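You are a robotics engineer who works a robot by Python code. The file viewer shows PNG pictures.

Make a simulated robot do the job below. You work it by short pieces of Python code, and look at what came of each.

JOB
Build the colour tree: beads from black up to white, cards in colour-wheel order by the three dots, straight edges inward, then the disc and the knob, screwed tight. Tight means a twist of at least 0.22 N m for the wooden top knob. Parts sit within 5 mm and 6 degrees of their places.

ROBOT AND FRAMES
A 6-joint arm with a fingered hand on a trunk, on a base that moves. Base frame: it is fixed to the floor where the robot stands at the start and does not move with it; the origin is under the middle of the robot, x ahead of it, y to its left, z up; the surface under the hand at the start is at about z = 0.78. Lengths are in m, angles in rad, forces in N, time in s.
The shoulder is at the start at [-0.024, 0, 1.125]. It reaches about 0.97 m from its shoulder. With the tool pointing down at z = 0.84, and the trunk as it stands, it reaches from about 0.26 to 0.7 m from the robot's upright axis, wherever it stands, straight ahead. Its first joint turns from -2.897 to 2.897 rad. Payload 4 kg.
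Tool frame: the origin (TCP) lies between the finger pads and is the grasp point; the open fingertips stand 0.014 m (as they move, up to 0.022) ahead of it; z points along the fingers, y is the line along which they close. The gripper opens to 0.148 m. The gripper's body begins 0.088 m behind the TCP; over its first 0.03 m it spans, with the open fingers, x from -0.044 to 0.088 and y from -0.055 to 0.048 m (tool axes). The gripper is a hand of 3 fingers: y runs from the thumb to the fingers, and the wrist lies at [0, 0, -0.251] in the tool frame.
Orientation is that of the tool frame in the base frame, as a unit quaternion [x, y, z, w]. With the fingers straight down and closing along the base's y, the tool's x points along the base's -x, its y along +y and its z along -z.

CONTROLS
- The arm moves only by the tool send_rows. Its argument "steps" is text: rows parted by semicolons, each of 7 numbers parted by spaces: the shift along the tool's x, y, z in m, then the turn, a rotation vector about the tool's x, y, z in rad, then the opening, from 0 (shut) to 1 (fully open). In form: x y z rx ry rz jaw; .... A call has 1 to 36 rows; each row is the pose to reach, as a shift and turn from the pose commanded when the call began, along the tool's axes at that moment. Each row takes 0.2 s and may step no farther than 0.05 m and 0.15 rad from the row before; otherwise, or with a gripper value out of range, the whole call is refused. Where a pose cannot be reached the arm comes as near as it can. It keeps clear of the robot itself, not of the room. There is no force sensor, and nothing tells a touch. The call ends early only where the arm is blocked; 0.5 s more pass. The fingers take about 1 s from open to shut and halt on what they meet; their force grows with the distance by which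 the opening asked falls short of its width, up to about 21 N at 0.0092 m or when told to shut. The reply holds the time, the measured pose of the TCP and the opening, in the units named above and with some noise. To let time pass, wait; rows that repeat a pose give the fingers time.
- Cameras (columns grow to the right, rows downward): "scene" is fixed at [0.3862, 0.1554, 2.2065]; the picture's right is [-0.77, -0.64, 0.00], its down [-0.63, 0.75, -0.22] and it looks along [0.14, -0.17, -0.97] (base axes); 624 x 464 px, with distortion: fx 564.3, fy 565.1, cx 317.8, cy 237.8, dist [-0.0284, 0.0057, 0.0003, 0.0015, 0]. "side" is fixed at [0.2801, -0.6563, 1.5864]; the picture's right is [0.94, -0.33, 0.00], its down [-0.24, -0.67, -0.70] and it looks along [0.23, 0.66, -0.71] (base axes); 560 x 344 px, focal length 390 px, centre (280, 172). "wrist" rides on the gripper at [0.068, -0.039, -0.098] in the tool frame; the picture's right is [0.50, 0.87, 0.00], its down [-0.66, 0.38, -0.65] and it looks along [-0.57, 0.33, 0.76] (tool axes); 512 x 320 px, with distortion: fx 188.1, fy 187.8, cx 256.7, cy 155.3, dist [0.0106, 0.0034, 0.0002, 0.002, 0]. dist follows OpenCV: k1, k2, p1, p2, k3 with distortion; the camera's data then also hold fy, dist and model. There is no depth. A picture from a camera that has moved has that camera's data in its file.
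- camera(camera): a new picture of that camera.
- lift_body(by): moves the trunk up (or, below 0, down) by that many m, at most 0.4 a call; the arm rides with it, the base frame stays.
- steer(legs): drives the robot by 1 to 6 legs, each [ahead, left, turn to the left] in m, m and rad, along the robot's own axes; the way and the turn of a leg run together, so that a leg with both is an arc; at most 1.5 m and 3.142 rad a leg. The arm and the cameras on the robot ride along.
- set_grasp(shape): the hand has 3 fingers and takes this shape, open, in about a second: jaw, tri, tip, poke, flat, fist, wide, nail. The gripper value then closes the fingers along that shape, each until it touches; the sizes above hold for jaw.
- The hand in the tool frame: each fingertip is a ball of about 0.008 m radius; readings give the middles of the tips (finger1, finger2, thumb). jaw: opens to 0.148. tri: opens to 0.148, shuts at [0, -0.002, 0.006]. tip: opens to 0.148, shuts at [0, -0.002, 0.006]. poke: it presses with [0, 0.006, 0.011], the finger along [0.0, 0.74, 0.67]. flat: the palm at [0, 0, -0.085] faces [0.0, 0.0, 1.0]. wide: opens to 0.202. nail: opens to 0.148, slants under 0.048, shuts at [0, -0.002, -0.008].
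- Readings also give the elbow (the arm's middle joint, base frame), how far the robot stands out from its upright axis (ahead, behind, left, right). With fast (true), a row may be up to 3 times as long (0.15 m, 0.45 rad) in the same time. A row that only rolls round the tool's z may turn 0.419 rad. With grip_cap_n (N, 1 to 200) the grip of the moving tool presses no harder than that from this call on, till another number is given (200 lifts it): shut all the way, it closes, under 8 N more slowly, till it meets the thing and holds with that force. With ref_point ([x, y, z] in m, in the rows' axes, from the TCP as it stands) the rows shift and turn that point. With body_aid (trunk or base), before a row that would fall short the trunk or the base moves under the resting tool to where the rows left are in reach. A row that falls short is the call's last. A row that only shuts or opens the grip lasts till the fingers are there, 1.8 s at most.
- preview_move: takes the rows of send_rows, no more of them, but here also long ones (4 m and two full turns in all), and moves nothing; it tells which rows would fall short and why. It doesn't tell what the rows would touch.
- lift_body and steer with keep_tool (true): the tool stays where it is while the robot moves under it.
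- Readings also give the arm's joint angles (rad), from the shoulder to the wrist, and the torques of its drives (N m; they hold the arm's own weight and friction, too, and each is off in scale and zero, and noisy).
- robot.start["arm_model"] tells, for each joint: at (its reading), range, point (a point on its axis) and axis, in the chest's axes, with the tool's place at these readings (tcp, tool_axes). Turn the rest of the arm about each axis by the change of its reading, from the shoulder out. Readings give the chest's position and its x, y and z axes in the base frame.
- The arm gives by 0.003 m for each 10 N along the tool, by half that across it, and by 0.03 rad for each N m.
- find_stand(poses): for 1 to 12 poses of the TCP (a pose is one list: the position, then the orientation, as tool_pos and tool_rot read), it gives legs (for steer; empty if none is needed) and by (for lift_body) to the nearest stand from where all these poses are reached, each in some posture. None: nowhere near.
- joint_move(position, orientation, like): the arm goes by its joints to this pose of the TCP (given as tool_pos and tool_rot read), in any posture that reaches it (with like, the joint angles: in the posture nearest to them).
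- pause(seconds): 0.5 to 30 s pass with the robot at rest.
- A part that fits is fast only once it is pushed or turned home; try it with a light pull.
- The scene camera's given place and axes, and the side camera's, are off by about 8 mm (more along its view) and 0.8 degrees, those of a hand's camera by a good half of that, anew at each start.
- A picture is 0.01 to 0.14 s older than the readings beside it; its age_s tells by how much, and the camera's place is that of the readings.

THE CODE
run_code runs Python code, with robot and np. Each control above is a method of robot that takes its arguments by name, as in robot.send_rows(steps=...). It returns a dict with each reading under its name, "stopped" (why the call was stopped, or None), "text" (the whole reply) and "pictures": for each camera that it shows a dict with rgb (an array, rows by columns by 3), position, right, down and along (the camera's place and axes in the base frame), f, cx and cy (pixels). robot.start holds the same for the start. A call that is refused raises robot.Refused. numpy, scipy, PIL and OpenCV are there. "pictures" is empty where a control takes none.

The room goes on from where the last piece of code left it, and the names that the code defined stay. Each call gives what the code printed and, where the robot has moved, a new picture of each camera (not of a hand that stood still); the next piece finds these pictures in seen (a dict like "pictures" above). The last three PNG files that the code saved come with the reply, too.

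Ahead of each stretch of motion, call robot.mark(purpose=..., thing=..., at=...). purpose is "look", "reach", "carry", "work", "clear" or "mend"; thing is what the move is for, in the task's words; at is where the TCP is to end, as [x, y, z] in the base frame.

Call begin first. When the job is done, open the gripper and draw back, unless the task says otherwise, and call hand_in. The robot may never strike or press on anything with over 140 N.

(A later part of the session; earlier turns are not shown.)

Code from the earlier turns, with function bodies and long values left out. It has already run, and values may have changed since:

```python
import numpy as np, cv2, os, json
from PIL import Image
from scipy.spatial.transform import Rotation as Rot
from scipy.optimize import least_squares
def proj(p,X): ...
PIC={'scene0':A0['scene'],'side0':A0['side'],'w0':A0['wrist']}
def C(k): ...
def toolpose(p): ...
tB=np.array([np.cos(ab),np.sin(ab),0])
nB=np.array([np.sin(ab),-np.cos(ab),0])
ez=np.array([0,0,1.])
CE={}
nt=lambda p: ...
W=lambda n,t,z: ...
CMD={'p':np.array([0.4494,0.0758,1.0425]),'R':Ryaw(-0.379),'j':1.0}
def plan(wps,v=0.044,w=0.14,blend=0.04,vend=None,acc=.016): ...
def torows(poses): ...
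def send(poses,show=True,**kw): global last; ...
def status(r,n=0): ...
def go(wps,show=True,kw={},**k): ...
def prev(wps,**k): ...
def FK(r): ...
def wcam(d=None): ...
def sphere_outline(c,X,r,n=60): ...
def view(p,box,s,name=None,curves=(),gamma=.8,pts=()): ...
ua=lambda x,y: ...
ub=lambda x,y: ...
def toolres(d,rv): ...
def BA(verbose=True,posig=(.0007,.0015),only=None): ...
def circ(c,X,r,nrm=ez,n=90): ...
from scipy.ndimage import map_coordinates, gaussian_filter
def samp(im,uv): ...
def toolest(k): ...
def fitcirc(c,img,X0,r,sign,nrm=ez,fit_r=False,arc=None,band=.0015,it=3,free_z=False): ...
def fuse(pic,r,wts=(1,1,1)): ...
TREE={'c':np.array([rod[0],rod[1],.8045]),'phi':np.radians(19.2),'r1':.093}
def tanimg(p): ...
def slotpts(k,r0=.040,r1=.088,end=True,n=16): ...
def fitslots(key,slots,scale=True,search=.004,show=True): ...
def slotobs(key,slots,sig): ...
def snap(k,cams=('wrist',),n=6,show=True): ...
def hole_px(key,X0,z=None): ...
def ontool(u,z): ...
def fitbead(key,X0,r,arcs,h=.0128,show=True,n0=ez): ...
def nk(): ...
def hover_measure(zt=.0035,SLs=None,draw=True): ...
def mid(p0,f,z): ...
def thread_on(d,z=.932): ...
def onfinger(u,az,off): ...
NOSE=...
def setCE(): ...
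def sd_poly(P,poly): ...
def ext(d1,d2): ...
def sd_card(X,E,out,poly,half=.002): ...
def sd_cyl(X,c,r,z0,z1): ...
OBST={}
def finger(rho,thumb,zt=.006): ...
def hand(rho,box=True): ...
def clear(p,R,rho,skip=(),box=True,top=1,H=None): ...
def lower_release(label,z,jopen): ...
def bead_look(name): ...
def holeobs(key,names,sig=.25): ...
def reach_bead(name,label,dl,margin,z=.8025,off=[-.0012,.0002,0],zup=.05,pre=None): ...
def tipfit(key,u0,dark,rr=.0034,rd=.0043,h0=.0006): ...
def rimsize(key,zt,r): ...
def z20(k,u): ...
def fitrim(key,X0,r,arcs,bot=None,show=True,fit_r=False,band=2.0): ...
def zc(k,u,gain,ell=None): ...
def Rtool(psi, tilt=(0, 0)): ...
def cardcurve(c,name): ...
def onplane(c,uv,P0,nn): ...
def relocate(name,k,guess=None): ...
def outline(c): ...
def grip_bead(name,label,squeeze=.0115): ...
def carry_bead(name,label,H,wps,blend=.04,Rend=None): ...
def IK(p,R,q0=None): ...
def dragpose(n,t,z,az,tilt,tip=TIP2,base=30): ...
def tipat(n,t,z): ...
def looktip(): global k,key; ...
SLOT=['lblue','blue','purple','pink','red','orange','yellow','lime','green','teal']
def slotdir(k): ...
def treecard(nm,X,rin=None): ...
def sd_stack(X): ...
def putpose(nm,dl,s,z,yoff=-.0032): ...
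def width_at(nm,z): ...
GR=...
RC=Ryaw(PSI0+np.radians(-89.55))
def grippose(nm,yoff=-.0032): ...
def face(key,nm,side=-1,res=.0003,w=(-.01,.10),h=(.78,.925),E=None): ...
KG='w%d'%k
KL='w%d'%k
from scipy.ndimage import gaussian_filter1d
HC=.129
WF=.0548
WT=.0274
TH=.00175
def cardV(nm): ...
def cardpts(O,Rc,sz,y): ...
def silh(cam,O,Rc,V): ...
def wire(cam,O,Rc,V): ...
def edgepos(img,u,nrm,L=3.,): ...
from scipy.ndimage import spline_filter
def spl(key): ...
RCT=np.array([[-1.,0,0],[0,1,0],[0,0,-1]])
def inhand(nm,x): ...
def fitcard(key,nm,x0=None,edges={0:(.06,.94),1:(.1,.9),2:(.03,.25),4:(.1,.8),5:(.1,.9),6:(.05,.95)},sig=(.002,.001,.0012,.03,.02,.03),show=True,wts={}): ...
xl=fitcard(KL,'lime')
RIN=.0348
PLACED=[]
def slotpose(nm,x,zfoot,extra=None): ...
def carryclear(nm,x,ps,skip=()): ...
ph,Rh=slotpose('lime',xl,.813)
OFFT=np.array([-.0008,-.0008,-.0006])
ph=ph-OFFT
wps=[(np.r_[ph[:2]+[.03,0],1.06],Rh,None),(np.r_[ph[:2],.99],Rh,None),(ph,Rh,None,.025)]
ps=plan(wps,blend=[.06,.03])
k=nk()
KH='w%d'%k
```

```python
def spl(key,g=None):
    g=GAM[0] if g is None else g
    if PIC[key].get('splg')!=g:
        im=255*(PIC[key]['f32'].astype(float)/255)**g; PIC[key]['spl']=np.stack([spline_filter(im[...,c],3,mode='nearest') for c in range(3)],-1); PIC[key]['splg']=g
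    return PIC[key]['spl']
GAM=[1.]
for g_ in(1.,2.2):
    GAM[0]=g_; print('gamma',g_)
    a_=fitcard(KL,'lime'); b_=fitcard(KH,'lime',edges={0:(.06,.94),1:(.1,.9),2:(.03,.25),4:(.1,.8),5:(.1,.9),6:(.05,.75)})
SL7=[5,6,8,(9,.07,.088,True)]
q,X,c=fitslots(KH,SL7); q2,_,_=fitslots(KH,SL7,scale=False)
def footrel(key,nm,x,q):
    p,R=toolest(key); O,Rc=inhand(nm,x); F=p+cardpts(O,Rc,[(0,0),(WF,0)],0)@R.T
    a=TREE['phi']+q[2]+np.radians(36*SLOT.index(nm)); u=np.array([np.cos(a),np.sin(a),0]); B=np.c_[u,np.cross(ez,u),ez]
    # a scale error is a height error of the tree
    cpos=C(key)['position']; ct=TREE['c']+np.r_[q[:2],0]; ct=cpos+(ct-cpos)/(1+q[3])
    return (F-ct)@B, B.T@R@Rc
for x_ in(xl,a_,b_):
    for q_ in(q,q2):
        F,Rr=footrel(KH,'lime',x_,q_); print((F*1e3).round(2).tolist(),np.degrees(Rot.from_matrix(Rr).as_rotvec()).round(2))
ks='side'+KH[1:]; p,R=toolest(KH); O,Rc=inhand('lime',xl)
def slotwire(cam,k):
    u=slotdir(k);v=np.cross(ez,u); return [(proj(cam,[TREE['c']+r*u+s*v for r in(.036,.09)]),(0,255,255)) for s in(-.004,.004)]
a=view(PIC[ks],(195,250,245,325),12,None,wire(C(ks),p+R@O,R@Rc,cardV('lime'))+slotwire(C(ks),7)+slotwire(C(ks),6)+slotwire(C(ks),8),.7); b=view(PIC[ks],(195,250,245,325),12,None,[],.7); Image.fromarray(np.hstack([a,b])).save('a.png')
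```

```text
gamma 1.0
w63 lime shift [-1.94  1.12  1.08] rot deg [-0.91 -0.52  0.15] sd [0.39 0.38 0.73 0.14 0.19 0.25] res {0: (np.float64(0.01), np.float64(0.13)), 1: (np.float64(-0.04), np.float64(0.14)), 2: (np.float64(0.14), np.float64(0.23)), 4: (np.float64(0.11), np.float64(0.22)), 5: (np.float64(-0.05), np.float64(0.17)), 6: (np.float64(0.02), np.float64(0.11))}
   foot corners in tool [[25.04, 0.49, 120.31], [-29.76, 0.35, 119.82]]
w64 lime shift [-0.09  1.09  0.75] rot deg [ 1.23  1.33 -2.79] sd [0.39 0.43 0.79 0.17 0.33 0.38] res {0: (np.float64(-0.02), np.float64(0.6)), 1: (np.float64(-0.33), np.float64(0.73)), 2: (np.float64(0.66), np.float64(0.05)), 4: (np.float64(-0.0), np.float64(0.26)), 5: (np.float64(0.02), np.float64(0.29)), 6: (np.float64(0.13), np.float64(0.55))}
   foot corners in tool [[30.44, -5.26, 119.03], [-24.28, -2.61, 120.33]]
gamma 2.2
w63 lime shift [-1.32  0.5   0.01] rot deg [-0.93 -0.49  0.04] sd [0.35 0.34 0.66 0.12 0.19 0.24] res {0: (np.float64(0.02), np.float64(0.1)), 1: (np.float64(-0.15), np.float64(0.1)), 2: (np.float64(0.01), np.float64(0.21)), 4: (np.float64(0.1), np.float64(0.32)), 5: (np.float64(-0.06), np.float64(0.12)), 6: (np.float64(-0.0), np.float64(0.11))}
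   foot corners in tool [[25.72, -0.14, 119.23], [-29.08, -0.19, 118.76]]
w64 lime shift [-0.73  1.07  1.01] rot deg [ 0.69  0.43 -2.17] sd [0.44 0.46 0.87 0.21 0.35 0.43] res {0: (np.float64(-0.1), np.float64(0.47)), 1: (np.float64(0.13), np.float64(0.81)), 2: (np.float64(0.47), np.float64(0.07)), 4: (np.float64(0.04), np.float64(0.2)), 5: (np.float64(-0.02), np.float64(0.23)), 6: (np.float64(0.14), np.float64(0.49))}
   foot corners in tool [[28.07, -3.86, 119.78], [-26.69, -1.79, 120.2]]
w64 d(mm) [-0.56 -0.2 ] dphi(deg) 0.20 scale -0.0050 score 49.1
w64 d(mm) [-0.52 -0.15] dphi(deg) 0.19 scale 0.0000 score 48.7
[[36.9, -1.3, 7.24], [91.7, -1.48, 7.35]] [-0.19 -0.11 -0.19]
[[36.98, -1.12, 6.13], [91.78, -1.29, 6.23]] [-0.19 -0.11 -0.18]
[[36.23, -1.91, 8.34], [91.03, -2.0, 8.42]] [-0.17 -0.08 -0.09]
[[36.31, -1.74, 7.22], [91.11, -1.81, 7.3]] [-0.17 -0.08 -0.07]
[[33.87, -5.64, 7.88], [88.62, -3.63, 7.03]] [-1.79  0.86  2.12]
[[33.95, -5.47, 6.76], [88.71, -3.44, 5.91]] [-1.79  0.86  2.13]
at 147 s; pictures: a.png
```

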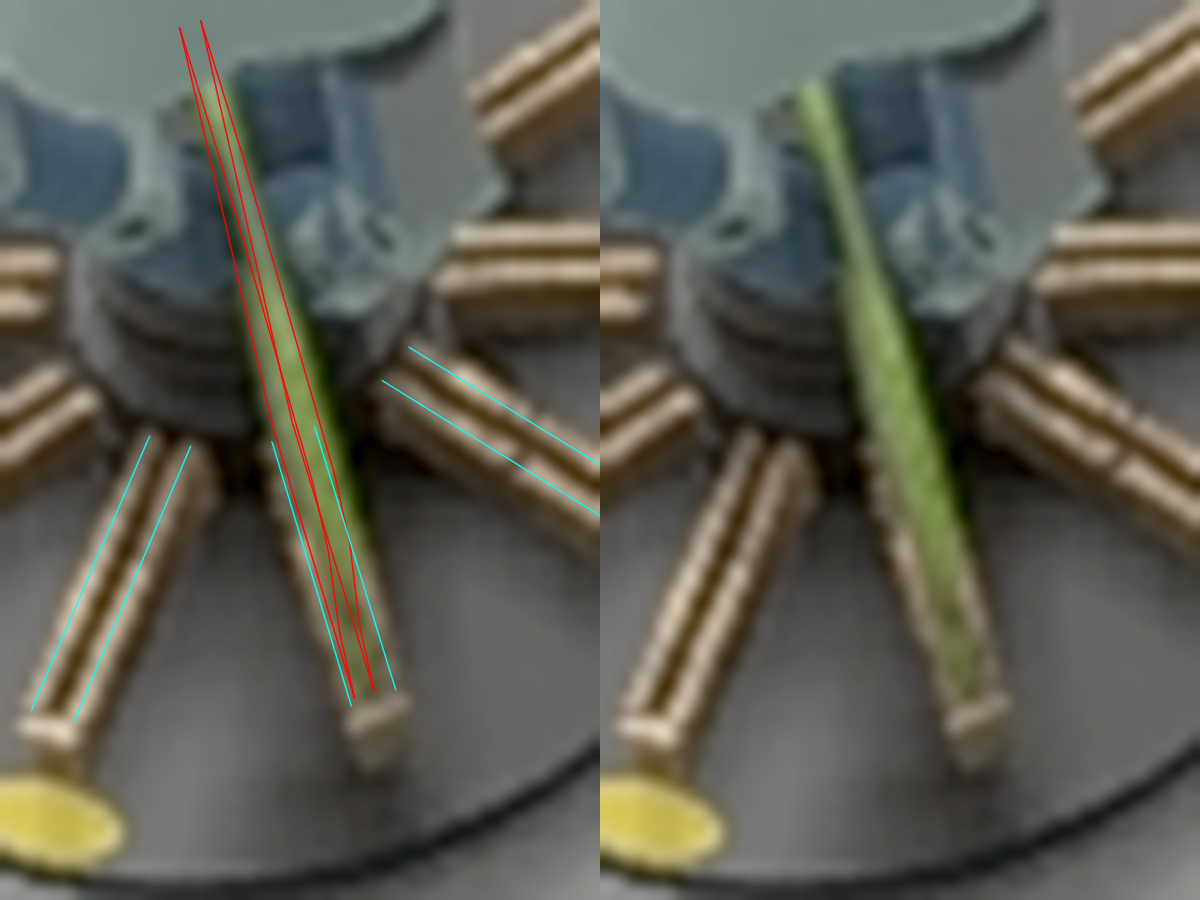

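```python
xl2=a_.copy()
def across(key,k,r0=.042,r1=.085,z=.807,cam=None,ss=np.arange(-.012,.0121,.001),q=np.zeros(4)):
    c=cam or C(key); a=TREE['phi']+q[2]+np.radians(36*k); u=np.array([np.cos(a),np.sin(a),0]);v=np.cross(ez,u); ct=np.r_[TREE['c'][:2]+q[:2],z]
    return np.array([np.mean([map_coordinates(PIC[key]['f32'][...,ch],proj(c,[ct+r*u+s*v for r in np.linspace(r0,r1,30)]).T[::-1],order=3) for ch in range(3)],1) for s in ss])
ss=np.arange(-.010,.0101,.0005)
A=across(KH,7,ss=ss,q=q2); cK=C(KH); B=across(KL,7,cam=cK,ss=ss,q=q2); D6=across(KH,6,ss=ss,q=q2); D8=across(KH,8,.05,ss=ss,q=q2); S7=across(ks,7,.078,.088,ss=ss); S6=across(ks,6,ss=ss);S8=across(ks,8,ss=ss)
for i,s in enumerate(ss): print('%5.1f'%(s*1e3),A[i].round(0),B[i].round(0),'| %3d %3d |'%(D6[i,0],D8[i,0]),S7[i].round(0),'%3d %3d'%(S6[i,0],S8[i,0]))
```

```text
-10.0 [30. 29. 27.] [136. 148. 152.] |  60  16 | [44. 43. 41.]  63  34
 -9.5 [31. 29. 26.] [136. 148. 152.] |  60  15 | [43. 41. 40.]  63  35
 -9.0 [33. 30. 26.] [136. 148. 152.] |  62  16 | [42. 40. 38.]  62  34
 -8.5 [37. 33. 27.] [136. 148. 151.] |  65  19 | [41. 39. 36.]  62  35
 -8.0 [41. 36. 28.] [135. 148. 151.] |  71  25 | [41. 38. 34.]  63  36
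 -7.5 [47. 40. 30.] [135. 148. 151.] |  79  35 | [42. 37. 32.]  67  40
 -7.0 [52. 44. 33.] [135. 148. 151.] |  88  48 | [43. 38. 31.]  73  47
 -6.5 [58. 49. 35.] [135. 147. 151.] | 102  64 | [46. 40. 32.]  84  58
 -6.0 [64. 53. 38.] [135. 147. 150.] | 119  82 | [50. 44. 33.]  99  71
 -5.5 [69. 58. 41.] [135. 147. 150.] | 140  99 | [57. 50. 37.] 116  87
 -5.0 [74. 63. 44.] [135. 147. 149.] | 161 114 | [65. 57. 42.] 132 104
 -4.5 [78. 66. 47.] [134. 147. 148.] | 176 125 | [72. 65. 47.] 145 118
 -4.0 [81. 69. 49.] [133. 145. 145.] | 182 129 | [78. 72. 50.] 152 127
 -3.5 [82. 71. 50.] [130. 142. 139.] | 177 125 | [81. 76. 51.] 150 131
 -3.0 [81. 72. 50.] [124. 136. 131.] | 162 115 | [80. 77. 50.] 140 127
 -2.5 [78. 71. 49.] [115. 127. 118.] | 139 100 | [78. 76. 46.] 124 117
 -2.0 [74. 69. 47.] [104. 116. 103.] | 114  84 | [74. 74. 42.] 104 103
 -1.5 [69. 66. 44.] [ 92. 104.  86.] |  92  71 | [71. 72. 39.]  84  86
 -1.0 [64. 64. 41.] [82. 95. 72.] |  80  65 | [69. 72. 37.]  66  70
 -0.5 [61. 62. 39.] [75. 89. 61.] |  77  64 | [68. 72. 37.]  53  56
  0.0 [59. 63. 39.] [73. 87. 55.] |  81  67 | [68. 72. 37.]  47  48
  0.5 [59. 64. 39.] [74. 89. 53.] |  87  74 | [68. 71. 37.]  47  45
  1.0 [60. 66. 40.] [76. 91. 52.] |  97  81 | [67. 69. 37.]  54  49
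  1.5 [61. 68. 41.] [77. 92. 51.] | 110  90 | [66. 67. 37.]  68  60
  2.0 [61. 69. 41.] [77. 93. 49.] | 125 100 | [66. 66. 38.]  86  75
  2.5 [61. 70. 41.] [77. 94. 48.] | 142 112 | [68. 65. 40.] 105  93
  3.0 [61. 70. 40.] [78. 96. 48.] | 157 122 | [70. 66. 43.] 124 111
  3.5 [62. 71. 40.] [81. 99. 49.] | 167 130 | [73. 68. 48.] 138 126
  4.0 [63. 73. 40.] [ 84. 102.  51.] | 170 132 | [75. 69. 51.] 144 137
  4.5 [64. 75. 41.] [ 87. 106.  53.] | 165 129 | [74. 68. 52.] 142 139
  5.0 [66. 76. 42.] [ 89. 108.  55.] | 151 119 | [71. 64. 51.] 133 135
  5.5 [66. 77. 42.] [ 89. 109.  55.] | 129 104 | [65. 59. 48.] 117 124
  6.0 [66. 76. 42.] [ 89. 108.  55.] | 103  87 | [59. 53. 44.] 100 109
  6.5 [65. 76. 41.] [ 88. 108.  54.] |  79  70 | [53. 48. 41.]  82  93
  7.0 [64. 75. 40.] [ 88. 107.  54.] |  60  56 | [49. 45. 39.]  67  79
  7.5 [63. 74. 39.] [ 88. 108.  54.] |  50  46 | [47. 43. 38.]  55  67
  8.0 [63. 74. 39.] [ 90. 109.  56.] |  46  41 | [46. 43. 39.]  46  58
  8.5 [64. 74. 39.] [ 92. 111.  58.] |  45  39 | [46. 44. 41.]  40  52
  9.0 [65. 75. 40.] [ 94. 113.  60.] |  45  39 | [47. 46. 44.]  38  49
  9.5 [66. 76. 40.] [ 95. 115.  61.] |  46  40 | [49. 47. 46.]  37  48
 10.0 [66. 77. 41.] [ 96. 115.  62.] |  46  41 | [50. 49. 48.]  38  48
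at 147 s; pictures: none, as the robot has not moved
```

```python
u=slotdir(7); v=np.cross(ez,u); p=CMD['p']+.0013*v-.0019*u
robot.mark(purpose='carry',thing='lime card',at=list(p+[0,0,-.025]))
go([(p+[0,0,-.002],None,None,.006),(p+[0,0,-.012],None,None,.006)],blend=.001)
k=nk(); snap(k,('wrist','side')); key='w%d'%k
q2,_,_=fitslots(key,SL7,scale=False); F,Rr=footrel(key,'lime',xl2,q2); print((F*1e3).round(2).tolist())
m=wcam(); O,Rc=inhand('lime',xl2)
a=view(PIC[key],(205,45,315,195),6,None,wire(m,O,Rc,cardV('lime')),.6); b=view(PIC['side%d'%k],(195,250,245,325),12,None,[],.7); Image.fromarray(np.hstack([a,b])).save('a.png')
```

```text
t=148.3 rows=3 cmd [ 0.3009 -0.2341  0.9217] read-cmd [-1.9 -0.9 -0.4] rot [-3.  4.  0.]
   grip 0.0014 tips [[0.0071, 0.0045, 0.0048], [-0.0047, 0.005, 0.0053], [-0.0002, -0.0085, 0.0055]] tq [1.97, -16.97, 0.68, -5.29, 0.02, -0.15, 0.01] q [0.813, 0.529, 0.0, 1.803, 0.122, 0.735, -1.307] trunk [-0.275, 0.042]
fused-cmd [-1.1 -1.1 -0.7] [-2.2  2.8  1. ]
w65 d(mm) [0.06 0.16] dphi(deg) 0.18 scale 0.0000 score 48.4
[[32.95, -0.2, -5.05], [87.75, -0.22, -4.96]]
at 148 s; pictures: scene, wrist, side, a.png
```

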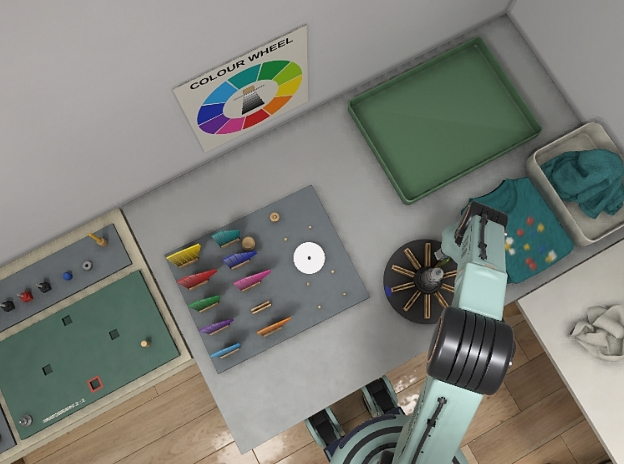

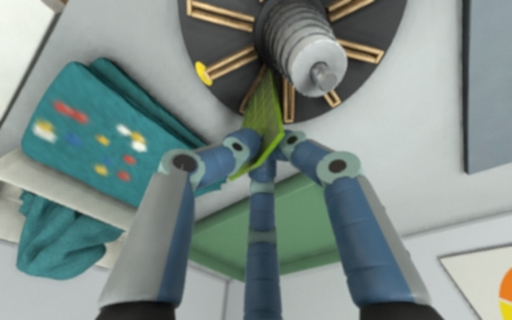

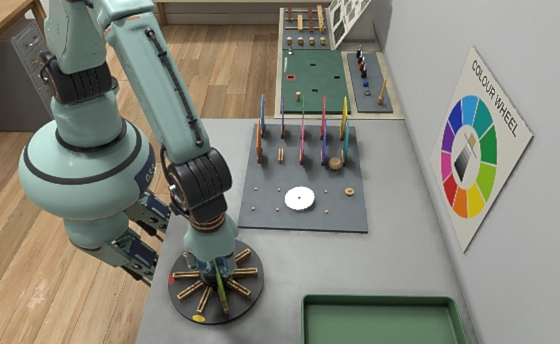

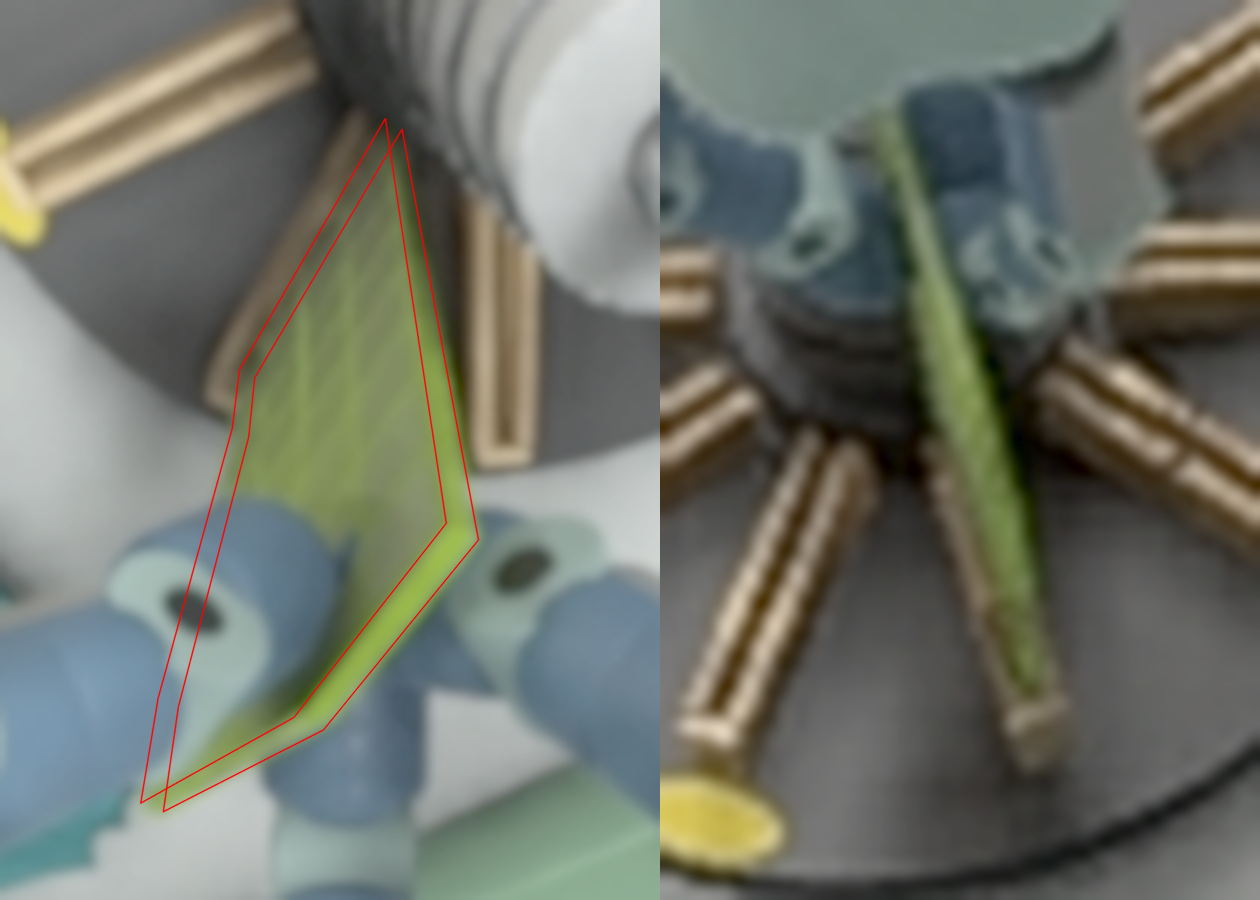

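```python
p=CMD['p']+.0012*u
go([(p+[0,0,-.0145],None,None,.007)])
k=nk(); snap(k,('wrist','side')); key='w%d'%k
q2,_,_=fitslots(key,SL7,scale=False); F,Rr=footrel(key,'lime',xl2,q2); print((F*1e3).round(2).tolist())
a=view(PIC[key],(205,45,315,195),6,None,wire(m,O,Rc,cardV('lime')),.6); b=view(PIC['side%d'%k],(195,250,245,325),12,None,[],.7); Image.fromarray(np.hstack([a,b])).save('a.png')
```

```text
t=149.2 rows=3 cmd [ 0.3009 -0.2353  0.9072] read-cmd [-1.  -1.3  1.8] rot [-2.  2.  0.]
   grip 0.0017 tips [[0.0071, 0.0045, 0.0048], [-0.0047, 0.005, 0.0053], [-0.0002, -0.0085, 0.0055]] tq [1.71, -15.93, 0.66, -4.2, -0.05, -0.03, 0.04] q [0.812, 0.555, 0.0, 1.806, 0.126, 0.707, -1.309] trunk [-0.275, 0.042]
fused-cmd [-1.4 -0.2  0.9] [-1.6  1.9  0.7]
w66 d(mm) [-0.03  0.23] dphi(deg) 0.15 scale 0.0000 score 42.0
[[33.27, -0.2, -17.91], [88.07, -0.2, -17.86]]
at 149 s; pictures: scene, wrist, side, a.png
```

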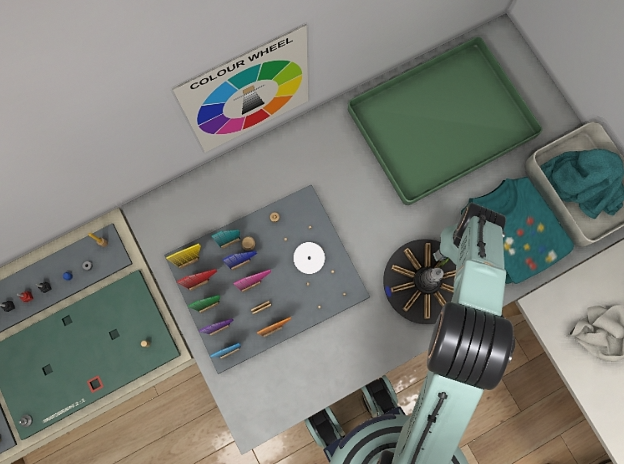

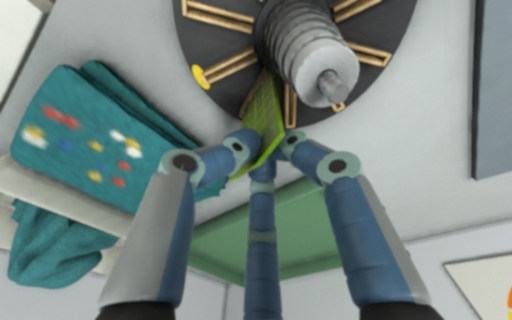

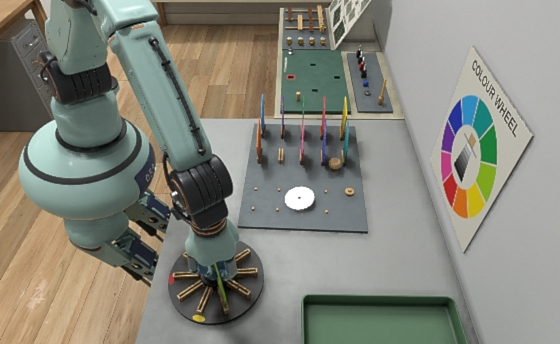

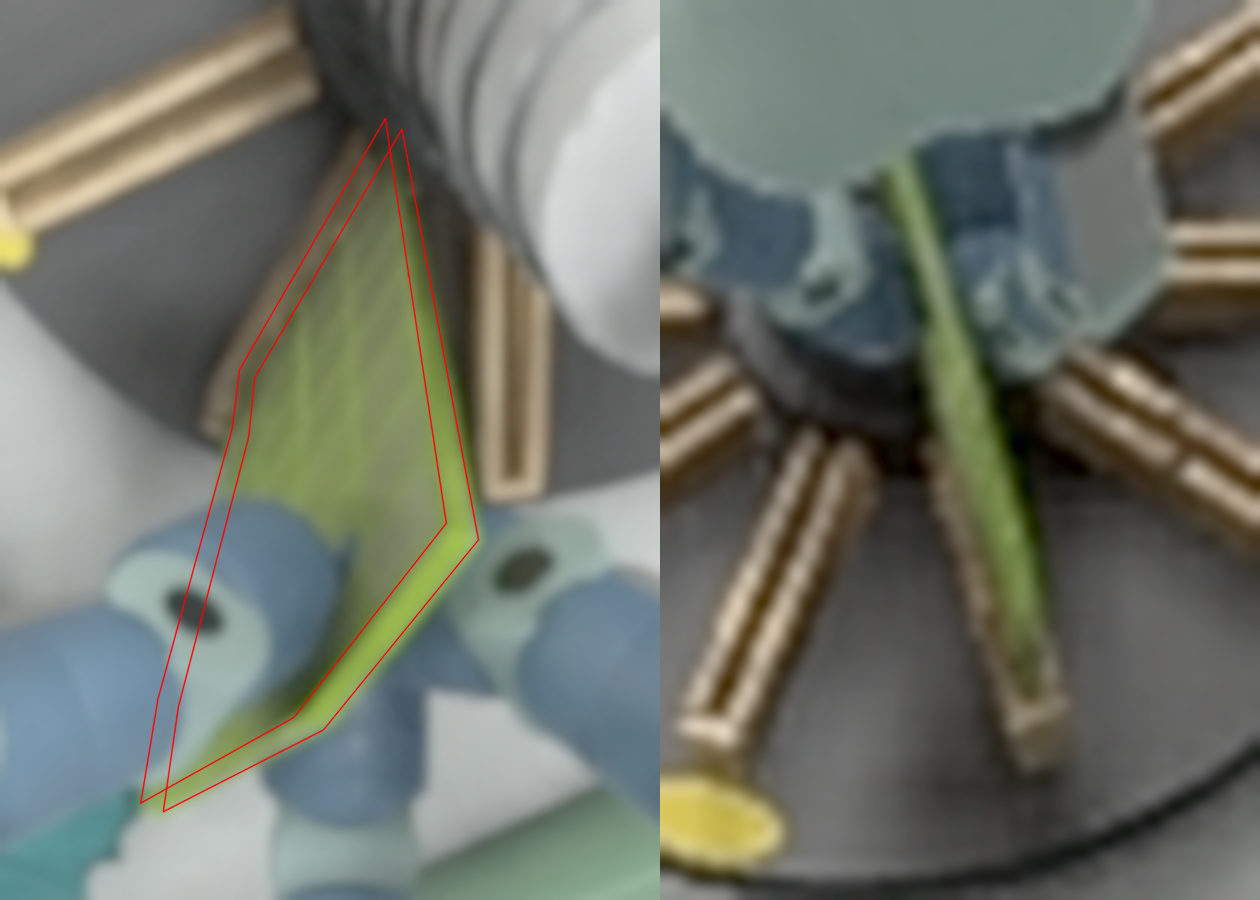

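```python
robot.mark(purpose='work',thing='lime card',at=list(CMD['p']+[0,0,-.0025]))
send([(CMD['p']+[0,0,-.0025],CMD['R'],0.)])
k=nk(); snap(k,('wrist',)); key='w%d'%k
q2,_,_=fitslots(key,SL7,scale=False); F,Rr=footrel(key,'lime',xl2,q2); print((F*1e3).round(2).tolist())
fitcard(key,'lime',xl2,edges={4:(.1,.8),5:(.1,.9),6:(.05,.6)},sig=(.001,.0005,.002,.005,.005,.005));
```

```text
t=149.6 rows=1 cmd [ 0.3009 -0.2353  0.9047] read-cmd [-0.9 -1.3  4.1] rot [-3.  1.  3.]
   grip 0.0017 tips [[0.0071, 0.0045, 0.0048], [-0.0046, 0.0045, 0.004], [-0.0002, -0.0085, 0.0055]] tq [1.44, -13.08, 0.63, -3.92, -0.01, -0.18, 0.03] q [0.812, 0.555, 0.0, 1.806, 0.126, 0.705, -1.309] trunk [-0.275, 0.042]
fused-cmd [-1.4 -0.2  3.7] [-3.3  1.2  1.3]
w67 d(mm) [-0.19  0.15] dphi(deg) 0.16 scale 0.0000 score 40.8
[[33.36, -0.04, -17.65], [88.16, -0.02, -17.5]]
w67 lime shift [-1.55  0.68 -0.39] rot deg [-0.85 -0.56  0.  ] sd [0.45 0.42 0.76 0.26 0.25 0.24] res {4: (np.float64(0.08), np.float64(0.25)), 5: (np.float64(-0.06), np.float64(0.12)), 6: (np.float64(0.21), np.float64(0.39))}
   foot corners in tool [[25.35, -0.15, 118.87], [-29.45, -0.16, 118.33]]
at 150 s; pictures: scene, wrist, side, a.png
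```

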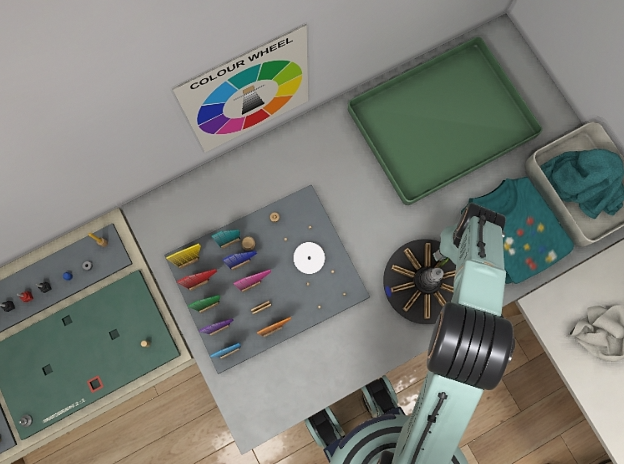

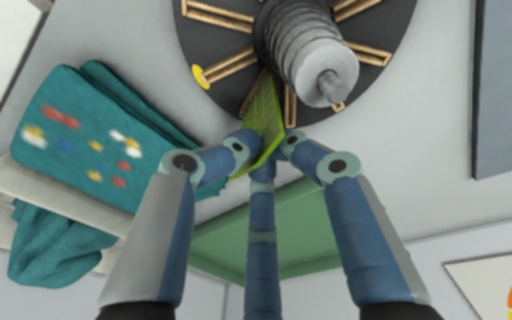

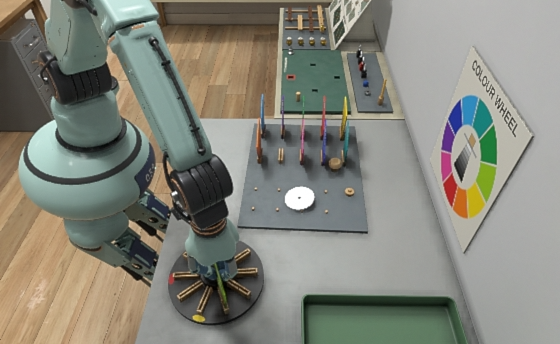

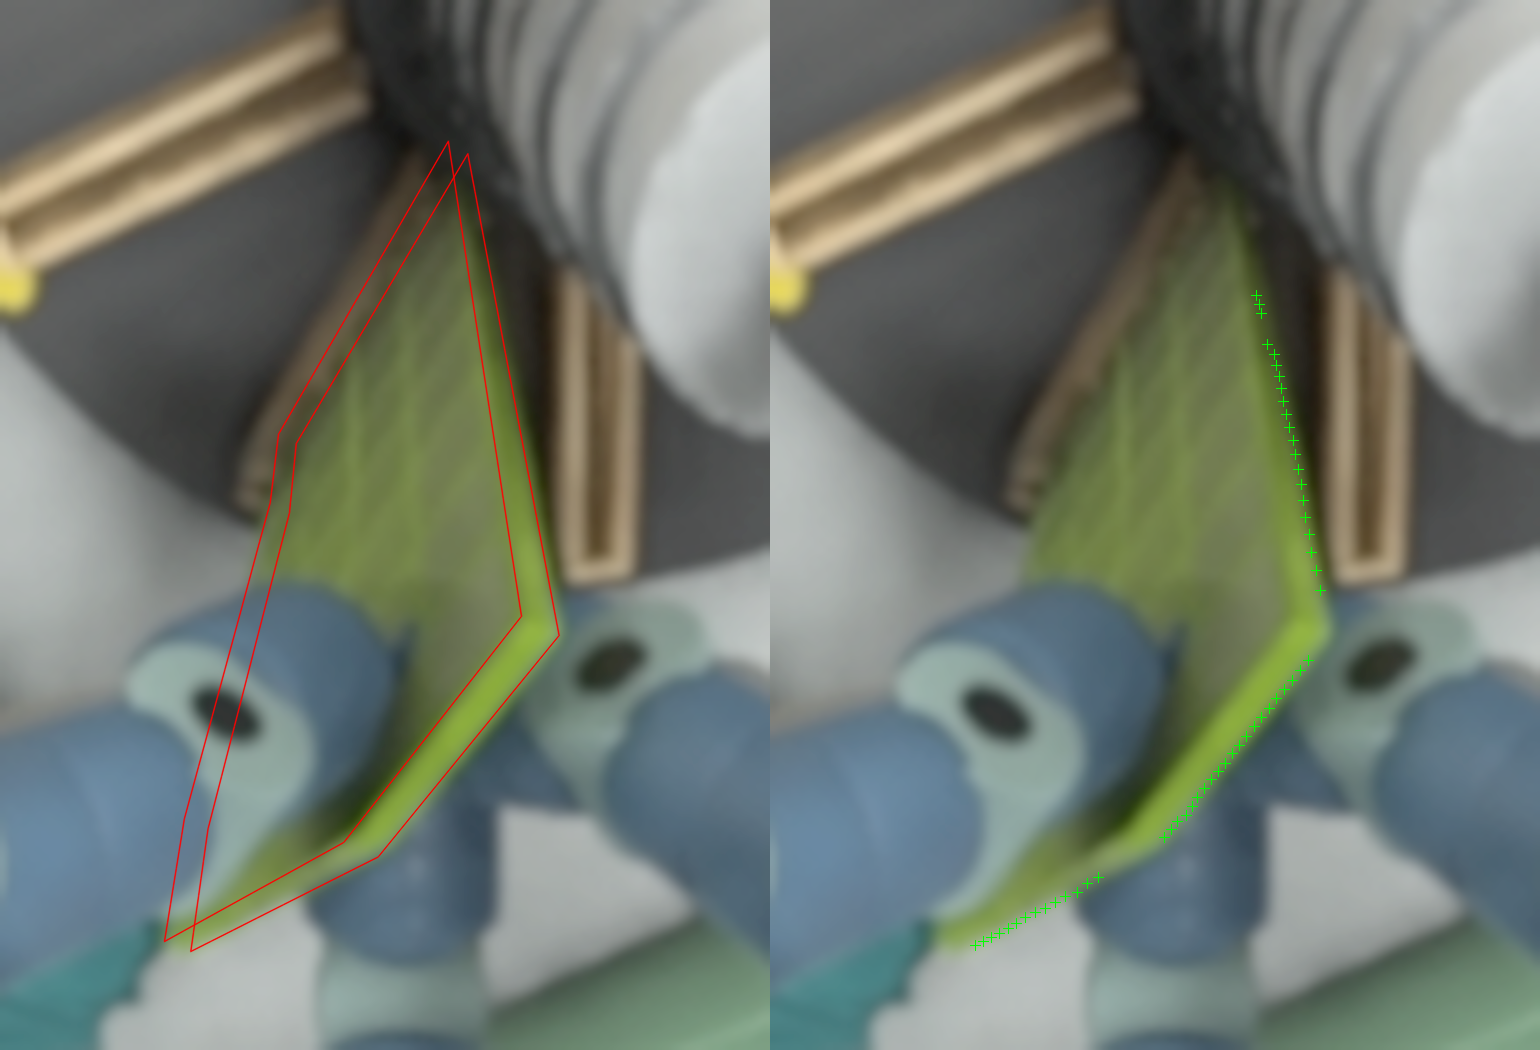

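```python
def tipclear(ps,skip=()):
    out={}; fs={k:f for k,f in OBST.items() if k not in skip}; fs['stack']=sd_stack
    for n in PLACED:
        if n not in skip: fs['tree_'+n]=(lambda X,n=n:treecard(n,X))
    for i,(p,R,j) in enumerate(ps):
        Hh,_=hand(j*.074+.008); X=p+Hh[:,:3]@R.T
        for k,f in fs.items():
            d=(f(X)-Hh[:,3]).min()
            if d<out.get(k,(9,))[0]: out[k]=(d,i)
    return sorted([(round(float(d*1e3),1),k,i) for k,(d,i) in out.items()])[:4]
def yawof(R): return np.arctan2(-R[0,1],R[1,1])
def letgo(nm,up=.0025,jo=.175):
    p=CMD['p']+[0,0,up]; robot.mark(purpose='clear',thing=nm+' card',at=list(p+[0,0,.05]))
    send(([(p,CMD['R'],0.)] if up else [])+[(p,CMD['R'],jo)],show=False)
    if nm not in PLACED: PLACED.append(nm)
def reach_card(nm,turn=None,off=(-.0002,-.0014,-.0008),Rg=None,dry=False):
    p0=CMD['p'].copy(); R0=CMD['R']; g=grippose(nm,-.0028)-np.array(off); Rg=RC if Rg is None else Rg
    a=p0+.0025*R0[:,1]+[0,0,.012]; b=a+[0,0,.045]; c=np.r_[g[:2],.975]
    wps=[(a,R0,None,.02),(b,R0,None)]; bl=[.004,.025]
    if turn is not None: wps.append(((b+c)/2+[0,0,.01],Rot.from_euler('z',turn/2).as_matrix()@R0,.22)); bl.append(.05)
    wps+=[(c,Rg,.24),(g+[0,0,.02],Rg,.24),(g,Rg,.22,.016)]; bl+=[.035,0]
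    ps=plan(wps,blend=bl); print(len(ps),'rows; clearance',tipclear(ps[2:]))
    if dry: return ps
    robot.mark(purpose='reach',thing=nm+' card',at=list(g)); send(ps)
    k=nk(); snap(k,('wrist','side','scene')); key='w%d'%k; print('hand - planned',((toolest(key)[0]-grippose(nm,-.0028))@np.c_[nB,tB,ez]*1e3).round(1))
    V=cardV(nm); a=view(PIC[key],(190,45,330,195),5,None,wire(C(key),CE[nm]+[0,0,.7875],np.c_[-RC[:,0],np.cross(ez,-RC[:,0]),ez],V),.7)
    b=view(PIC['side%d'%k],(160,215,275,330),6,None,[],.7); b=np.pad(b,((0,60),(0,0),(0,0))); Image.fromarray(np.hstack([a,b])).save('a.png')
    return key
letgo('lime'); key=reach_card('green')
```

```text
19 rows; clearance [(3.4, 'green', 16), (17.3, 'purple', 16), (28.4, 'stack', 0), (31.2, 'red', 16)]
t=155.2 rows=19 cmd [0.676  0.2327 0.9083] read-cmd [ 0.8 -0.  -0.5] rot [ 0.  0. -1.]
   grip 0.0325 tips [[0.0203, 0.0111, 0.0062], [-0.0214, 0.012, 0.0062], [-0.0003, -0.0244, 0.0059]] tq [-0.14, -19.22, 0.66, -6.34, 0.06, -0.19, -0.02] q [-0.391, 0.644, 0.0, 1.562, -0.07, 0.813, 0.459] trunk [-0.275, 0.042]
fused-cmd [ 0.4  0.5 -0.6] [-0.1 -0.   1. ]
hand - planned [-0.2  2.   0.2]
at 155 s; pictures: scene, wrist, side, a.png
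```

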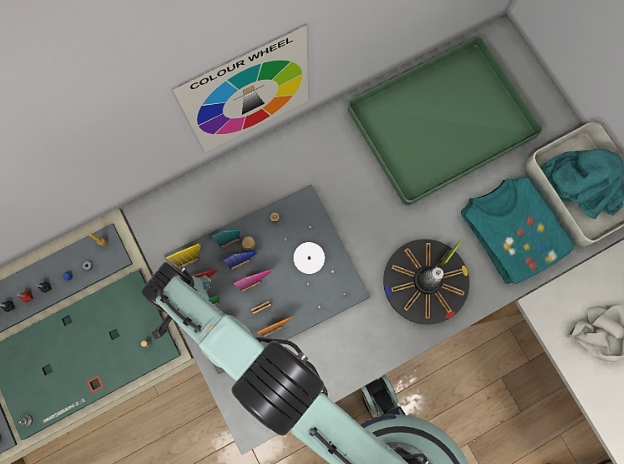

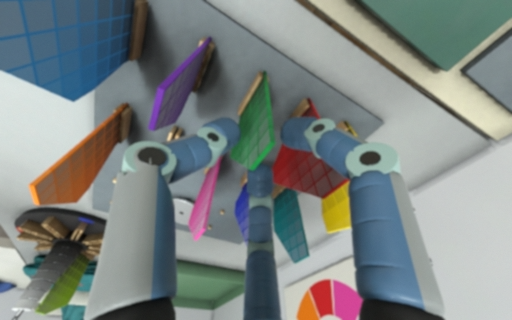

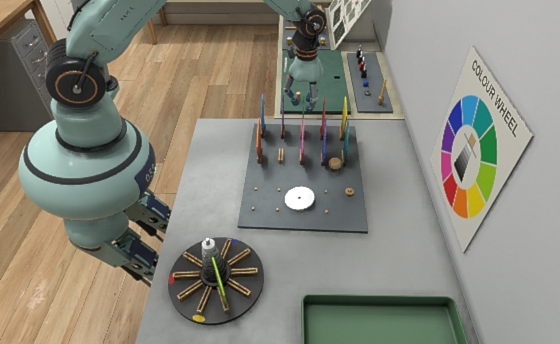

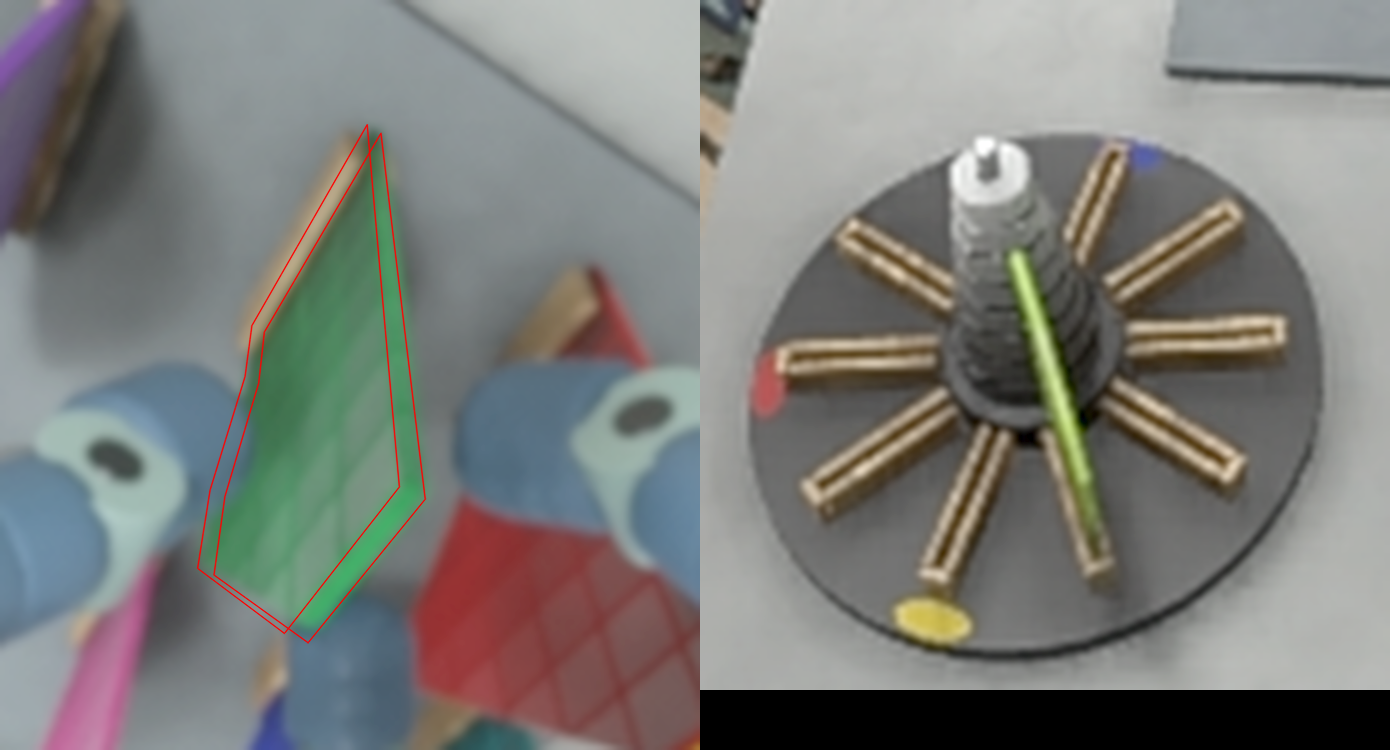

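```python
GAM[0]=2.2; XH={}; EDESC=np.array([-.0010,-.0011,-.0006])
def rz(a): return Rot.from_euler('z',a).as_matrix()
def turn_for(nm):
    a=(TREE['phi']+np.radians(36*SLOT.index(nm))-np.arctan2(-RC[1,0],-RC[0,0])+np.pi)%(2*np.pi)-np.pi
    if nm=='lblue' and a<0: a+=2*np.pi
    return a
def take_card(nm,key,back,frac=.4,M=(.52,.02,1.07),turn=None,pre=None):
    pa=toolest(key)[0]; d=pa-grippose(nm,-.0028); x0=np.r_[-d@RC[:,0]-.0003,.0005,d[2],np.radians([-.9,-.5,0])]
    robot.mark(purpose='reach',thing=nm+' card',at=list(CMD['p'])); send([(CMD['p'],CMD['R'],0.)])
    OBST.pop(nm,None); p0=CMD['p'].copy(); R0=CMD['R']; turn=turn_for(nm) if turn is None else turn; Rm_=rz(turn*frac)@R0
    robot.mark(purpose='carry',thing=nm+' card',at=list(slotpose(nm,x0,.789)[0]))
    if pre is not None: wps,bl=pre(p0,R0)
    elif back: wps,bl=[(p0+[0,0,.025],R0,None,.018),(p0+[0,0,.165],R0,None)],[0,.03]
    else: wps,bl=[(p0+[0,0,.025],R0,None,.018),(p0+[0,0,.05],R0,None),(p0-.07*tB+[0,0,.125],R0,None)],[0,.02,.05]
    ps=plan(wps+[(M,Rm_,None)],blend=bl); cl=carryclear(nm,x0,ps,['rack_'+nm,'board']); print(len(ps),'rows',cl)
    if cl[0][0]<6: raise RuntimeError('tight')
    send(ps); return look_inhand(nm,x0)
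def look_inhand(nm,x0):
    k=nk(); snap(k,('wrist',),8); key='w%d'%k
    x=fitcard(key,nm,x0,edges={0:(.06,.94),1:(.1,.9),5:(.1,.8),6:(.05,.95)},sig=(.0015,.001,.0008,.03,.02,.03)); XH[nm]=x; return x
x=take_card('green',key,True)
```

```text
t=156.7 rows=1 cmd [0.676  0.2327 0.9083] read-cmd [ 0.9 -0.3 -0.3] rot [-1. -3. -1.]
   grip 0.0038 tips [[0.0097, 0.0056, 0.0056], [-0.0071, 0.0051, 0.0069], [-0.0002, -0.0124, 0.0057]] tq [-0.8, -18.93, 0.57, -6.04, 0.06, -0.18, 0.01] q [-0.391, 0.644, 0.0, 1.562, -0.07, 0.813, 0.459] trunk [-0.275, 0.042]
13 rows [(29.0, 'purple', 0), (35.0, 'pink', 6), (35.9, 'red', 0), (51.6, 'rack_red', 0)]
t=159.8 rows=13 cmd [0.52 0.02 1.07] read-cmd [-1.5 -2.4 -0.7] rot [1. 1. 1.]
   grip 0.0034 tips [[0.0054, 0.004, 0.0042], [-0.0053, 0.0034, 0.005], [-0.0004, -0.0088, 0.0046]] tq [0.02, -12.81, 0.59, -7.14, -0.03, -0.03, 0.04] q [0.106, 0.164, 0.0, 1.84, 0.017, 1.007, -0.515] trunk [-0.275, 0.042]
fused-cmd [-1.7 -1.  -1.2] [0.9 1.2 2.2]
w69 green shift [-1.94  0.4   0.14] rot deg [-1.42 -0.2   0.26] sd [0.46 0.33 0.71 0.12 0.24 0.35] res {0: (np.float64(0.0), np.float64(0.06)), 1: (np.float64(-0.08), np.float64(0.1)), 5: (np.float64(-0.01), np.float64(0.19)), 6: (np.float64(-0.01), np.float64(0.11))}
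   foot corners in tool [[17.66, 0.81, 120.17], [-37.14, 0.56, 119.99]]
at 160 s; pictures: scene, wrist, side, a.png
```

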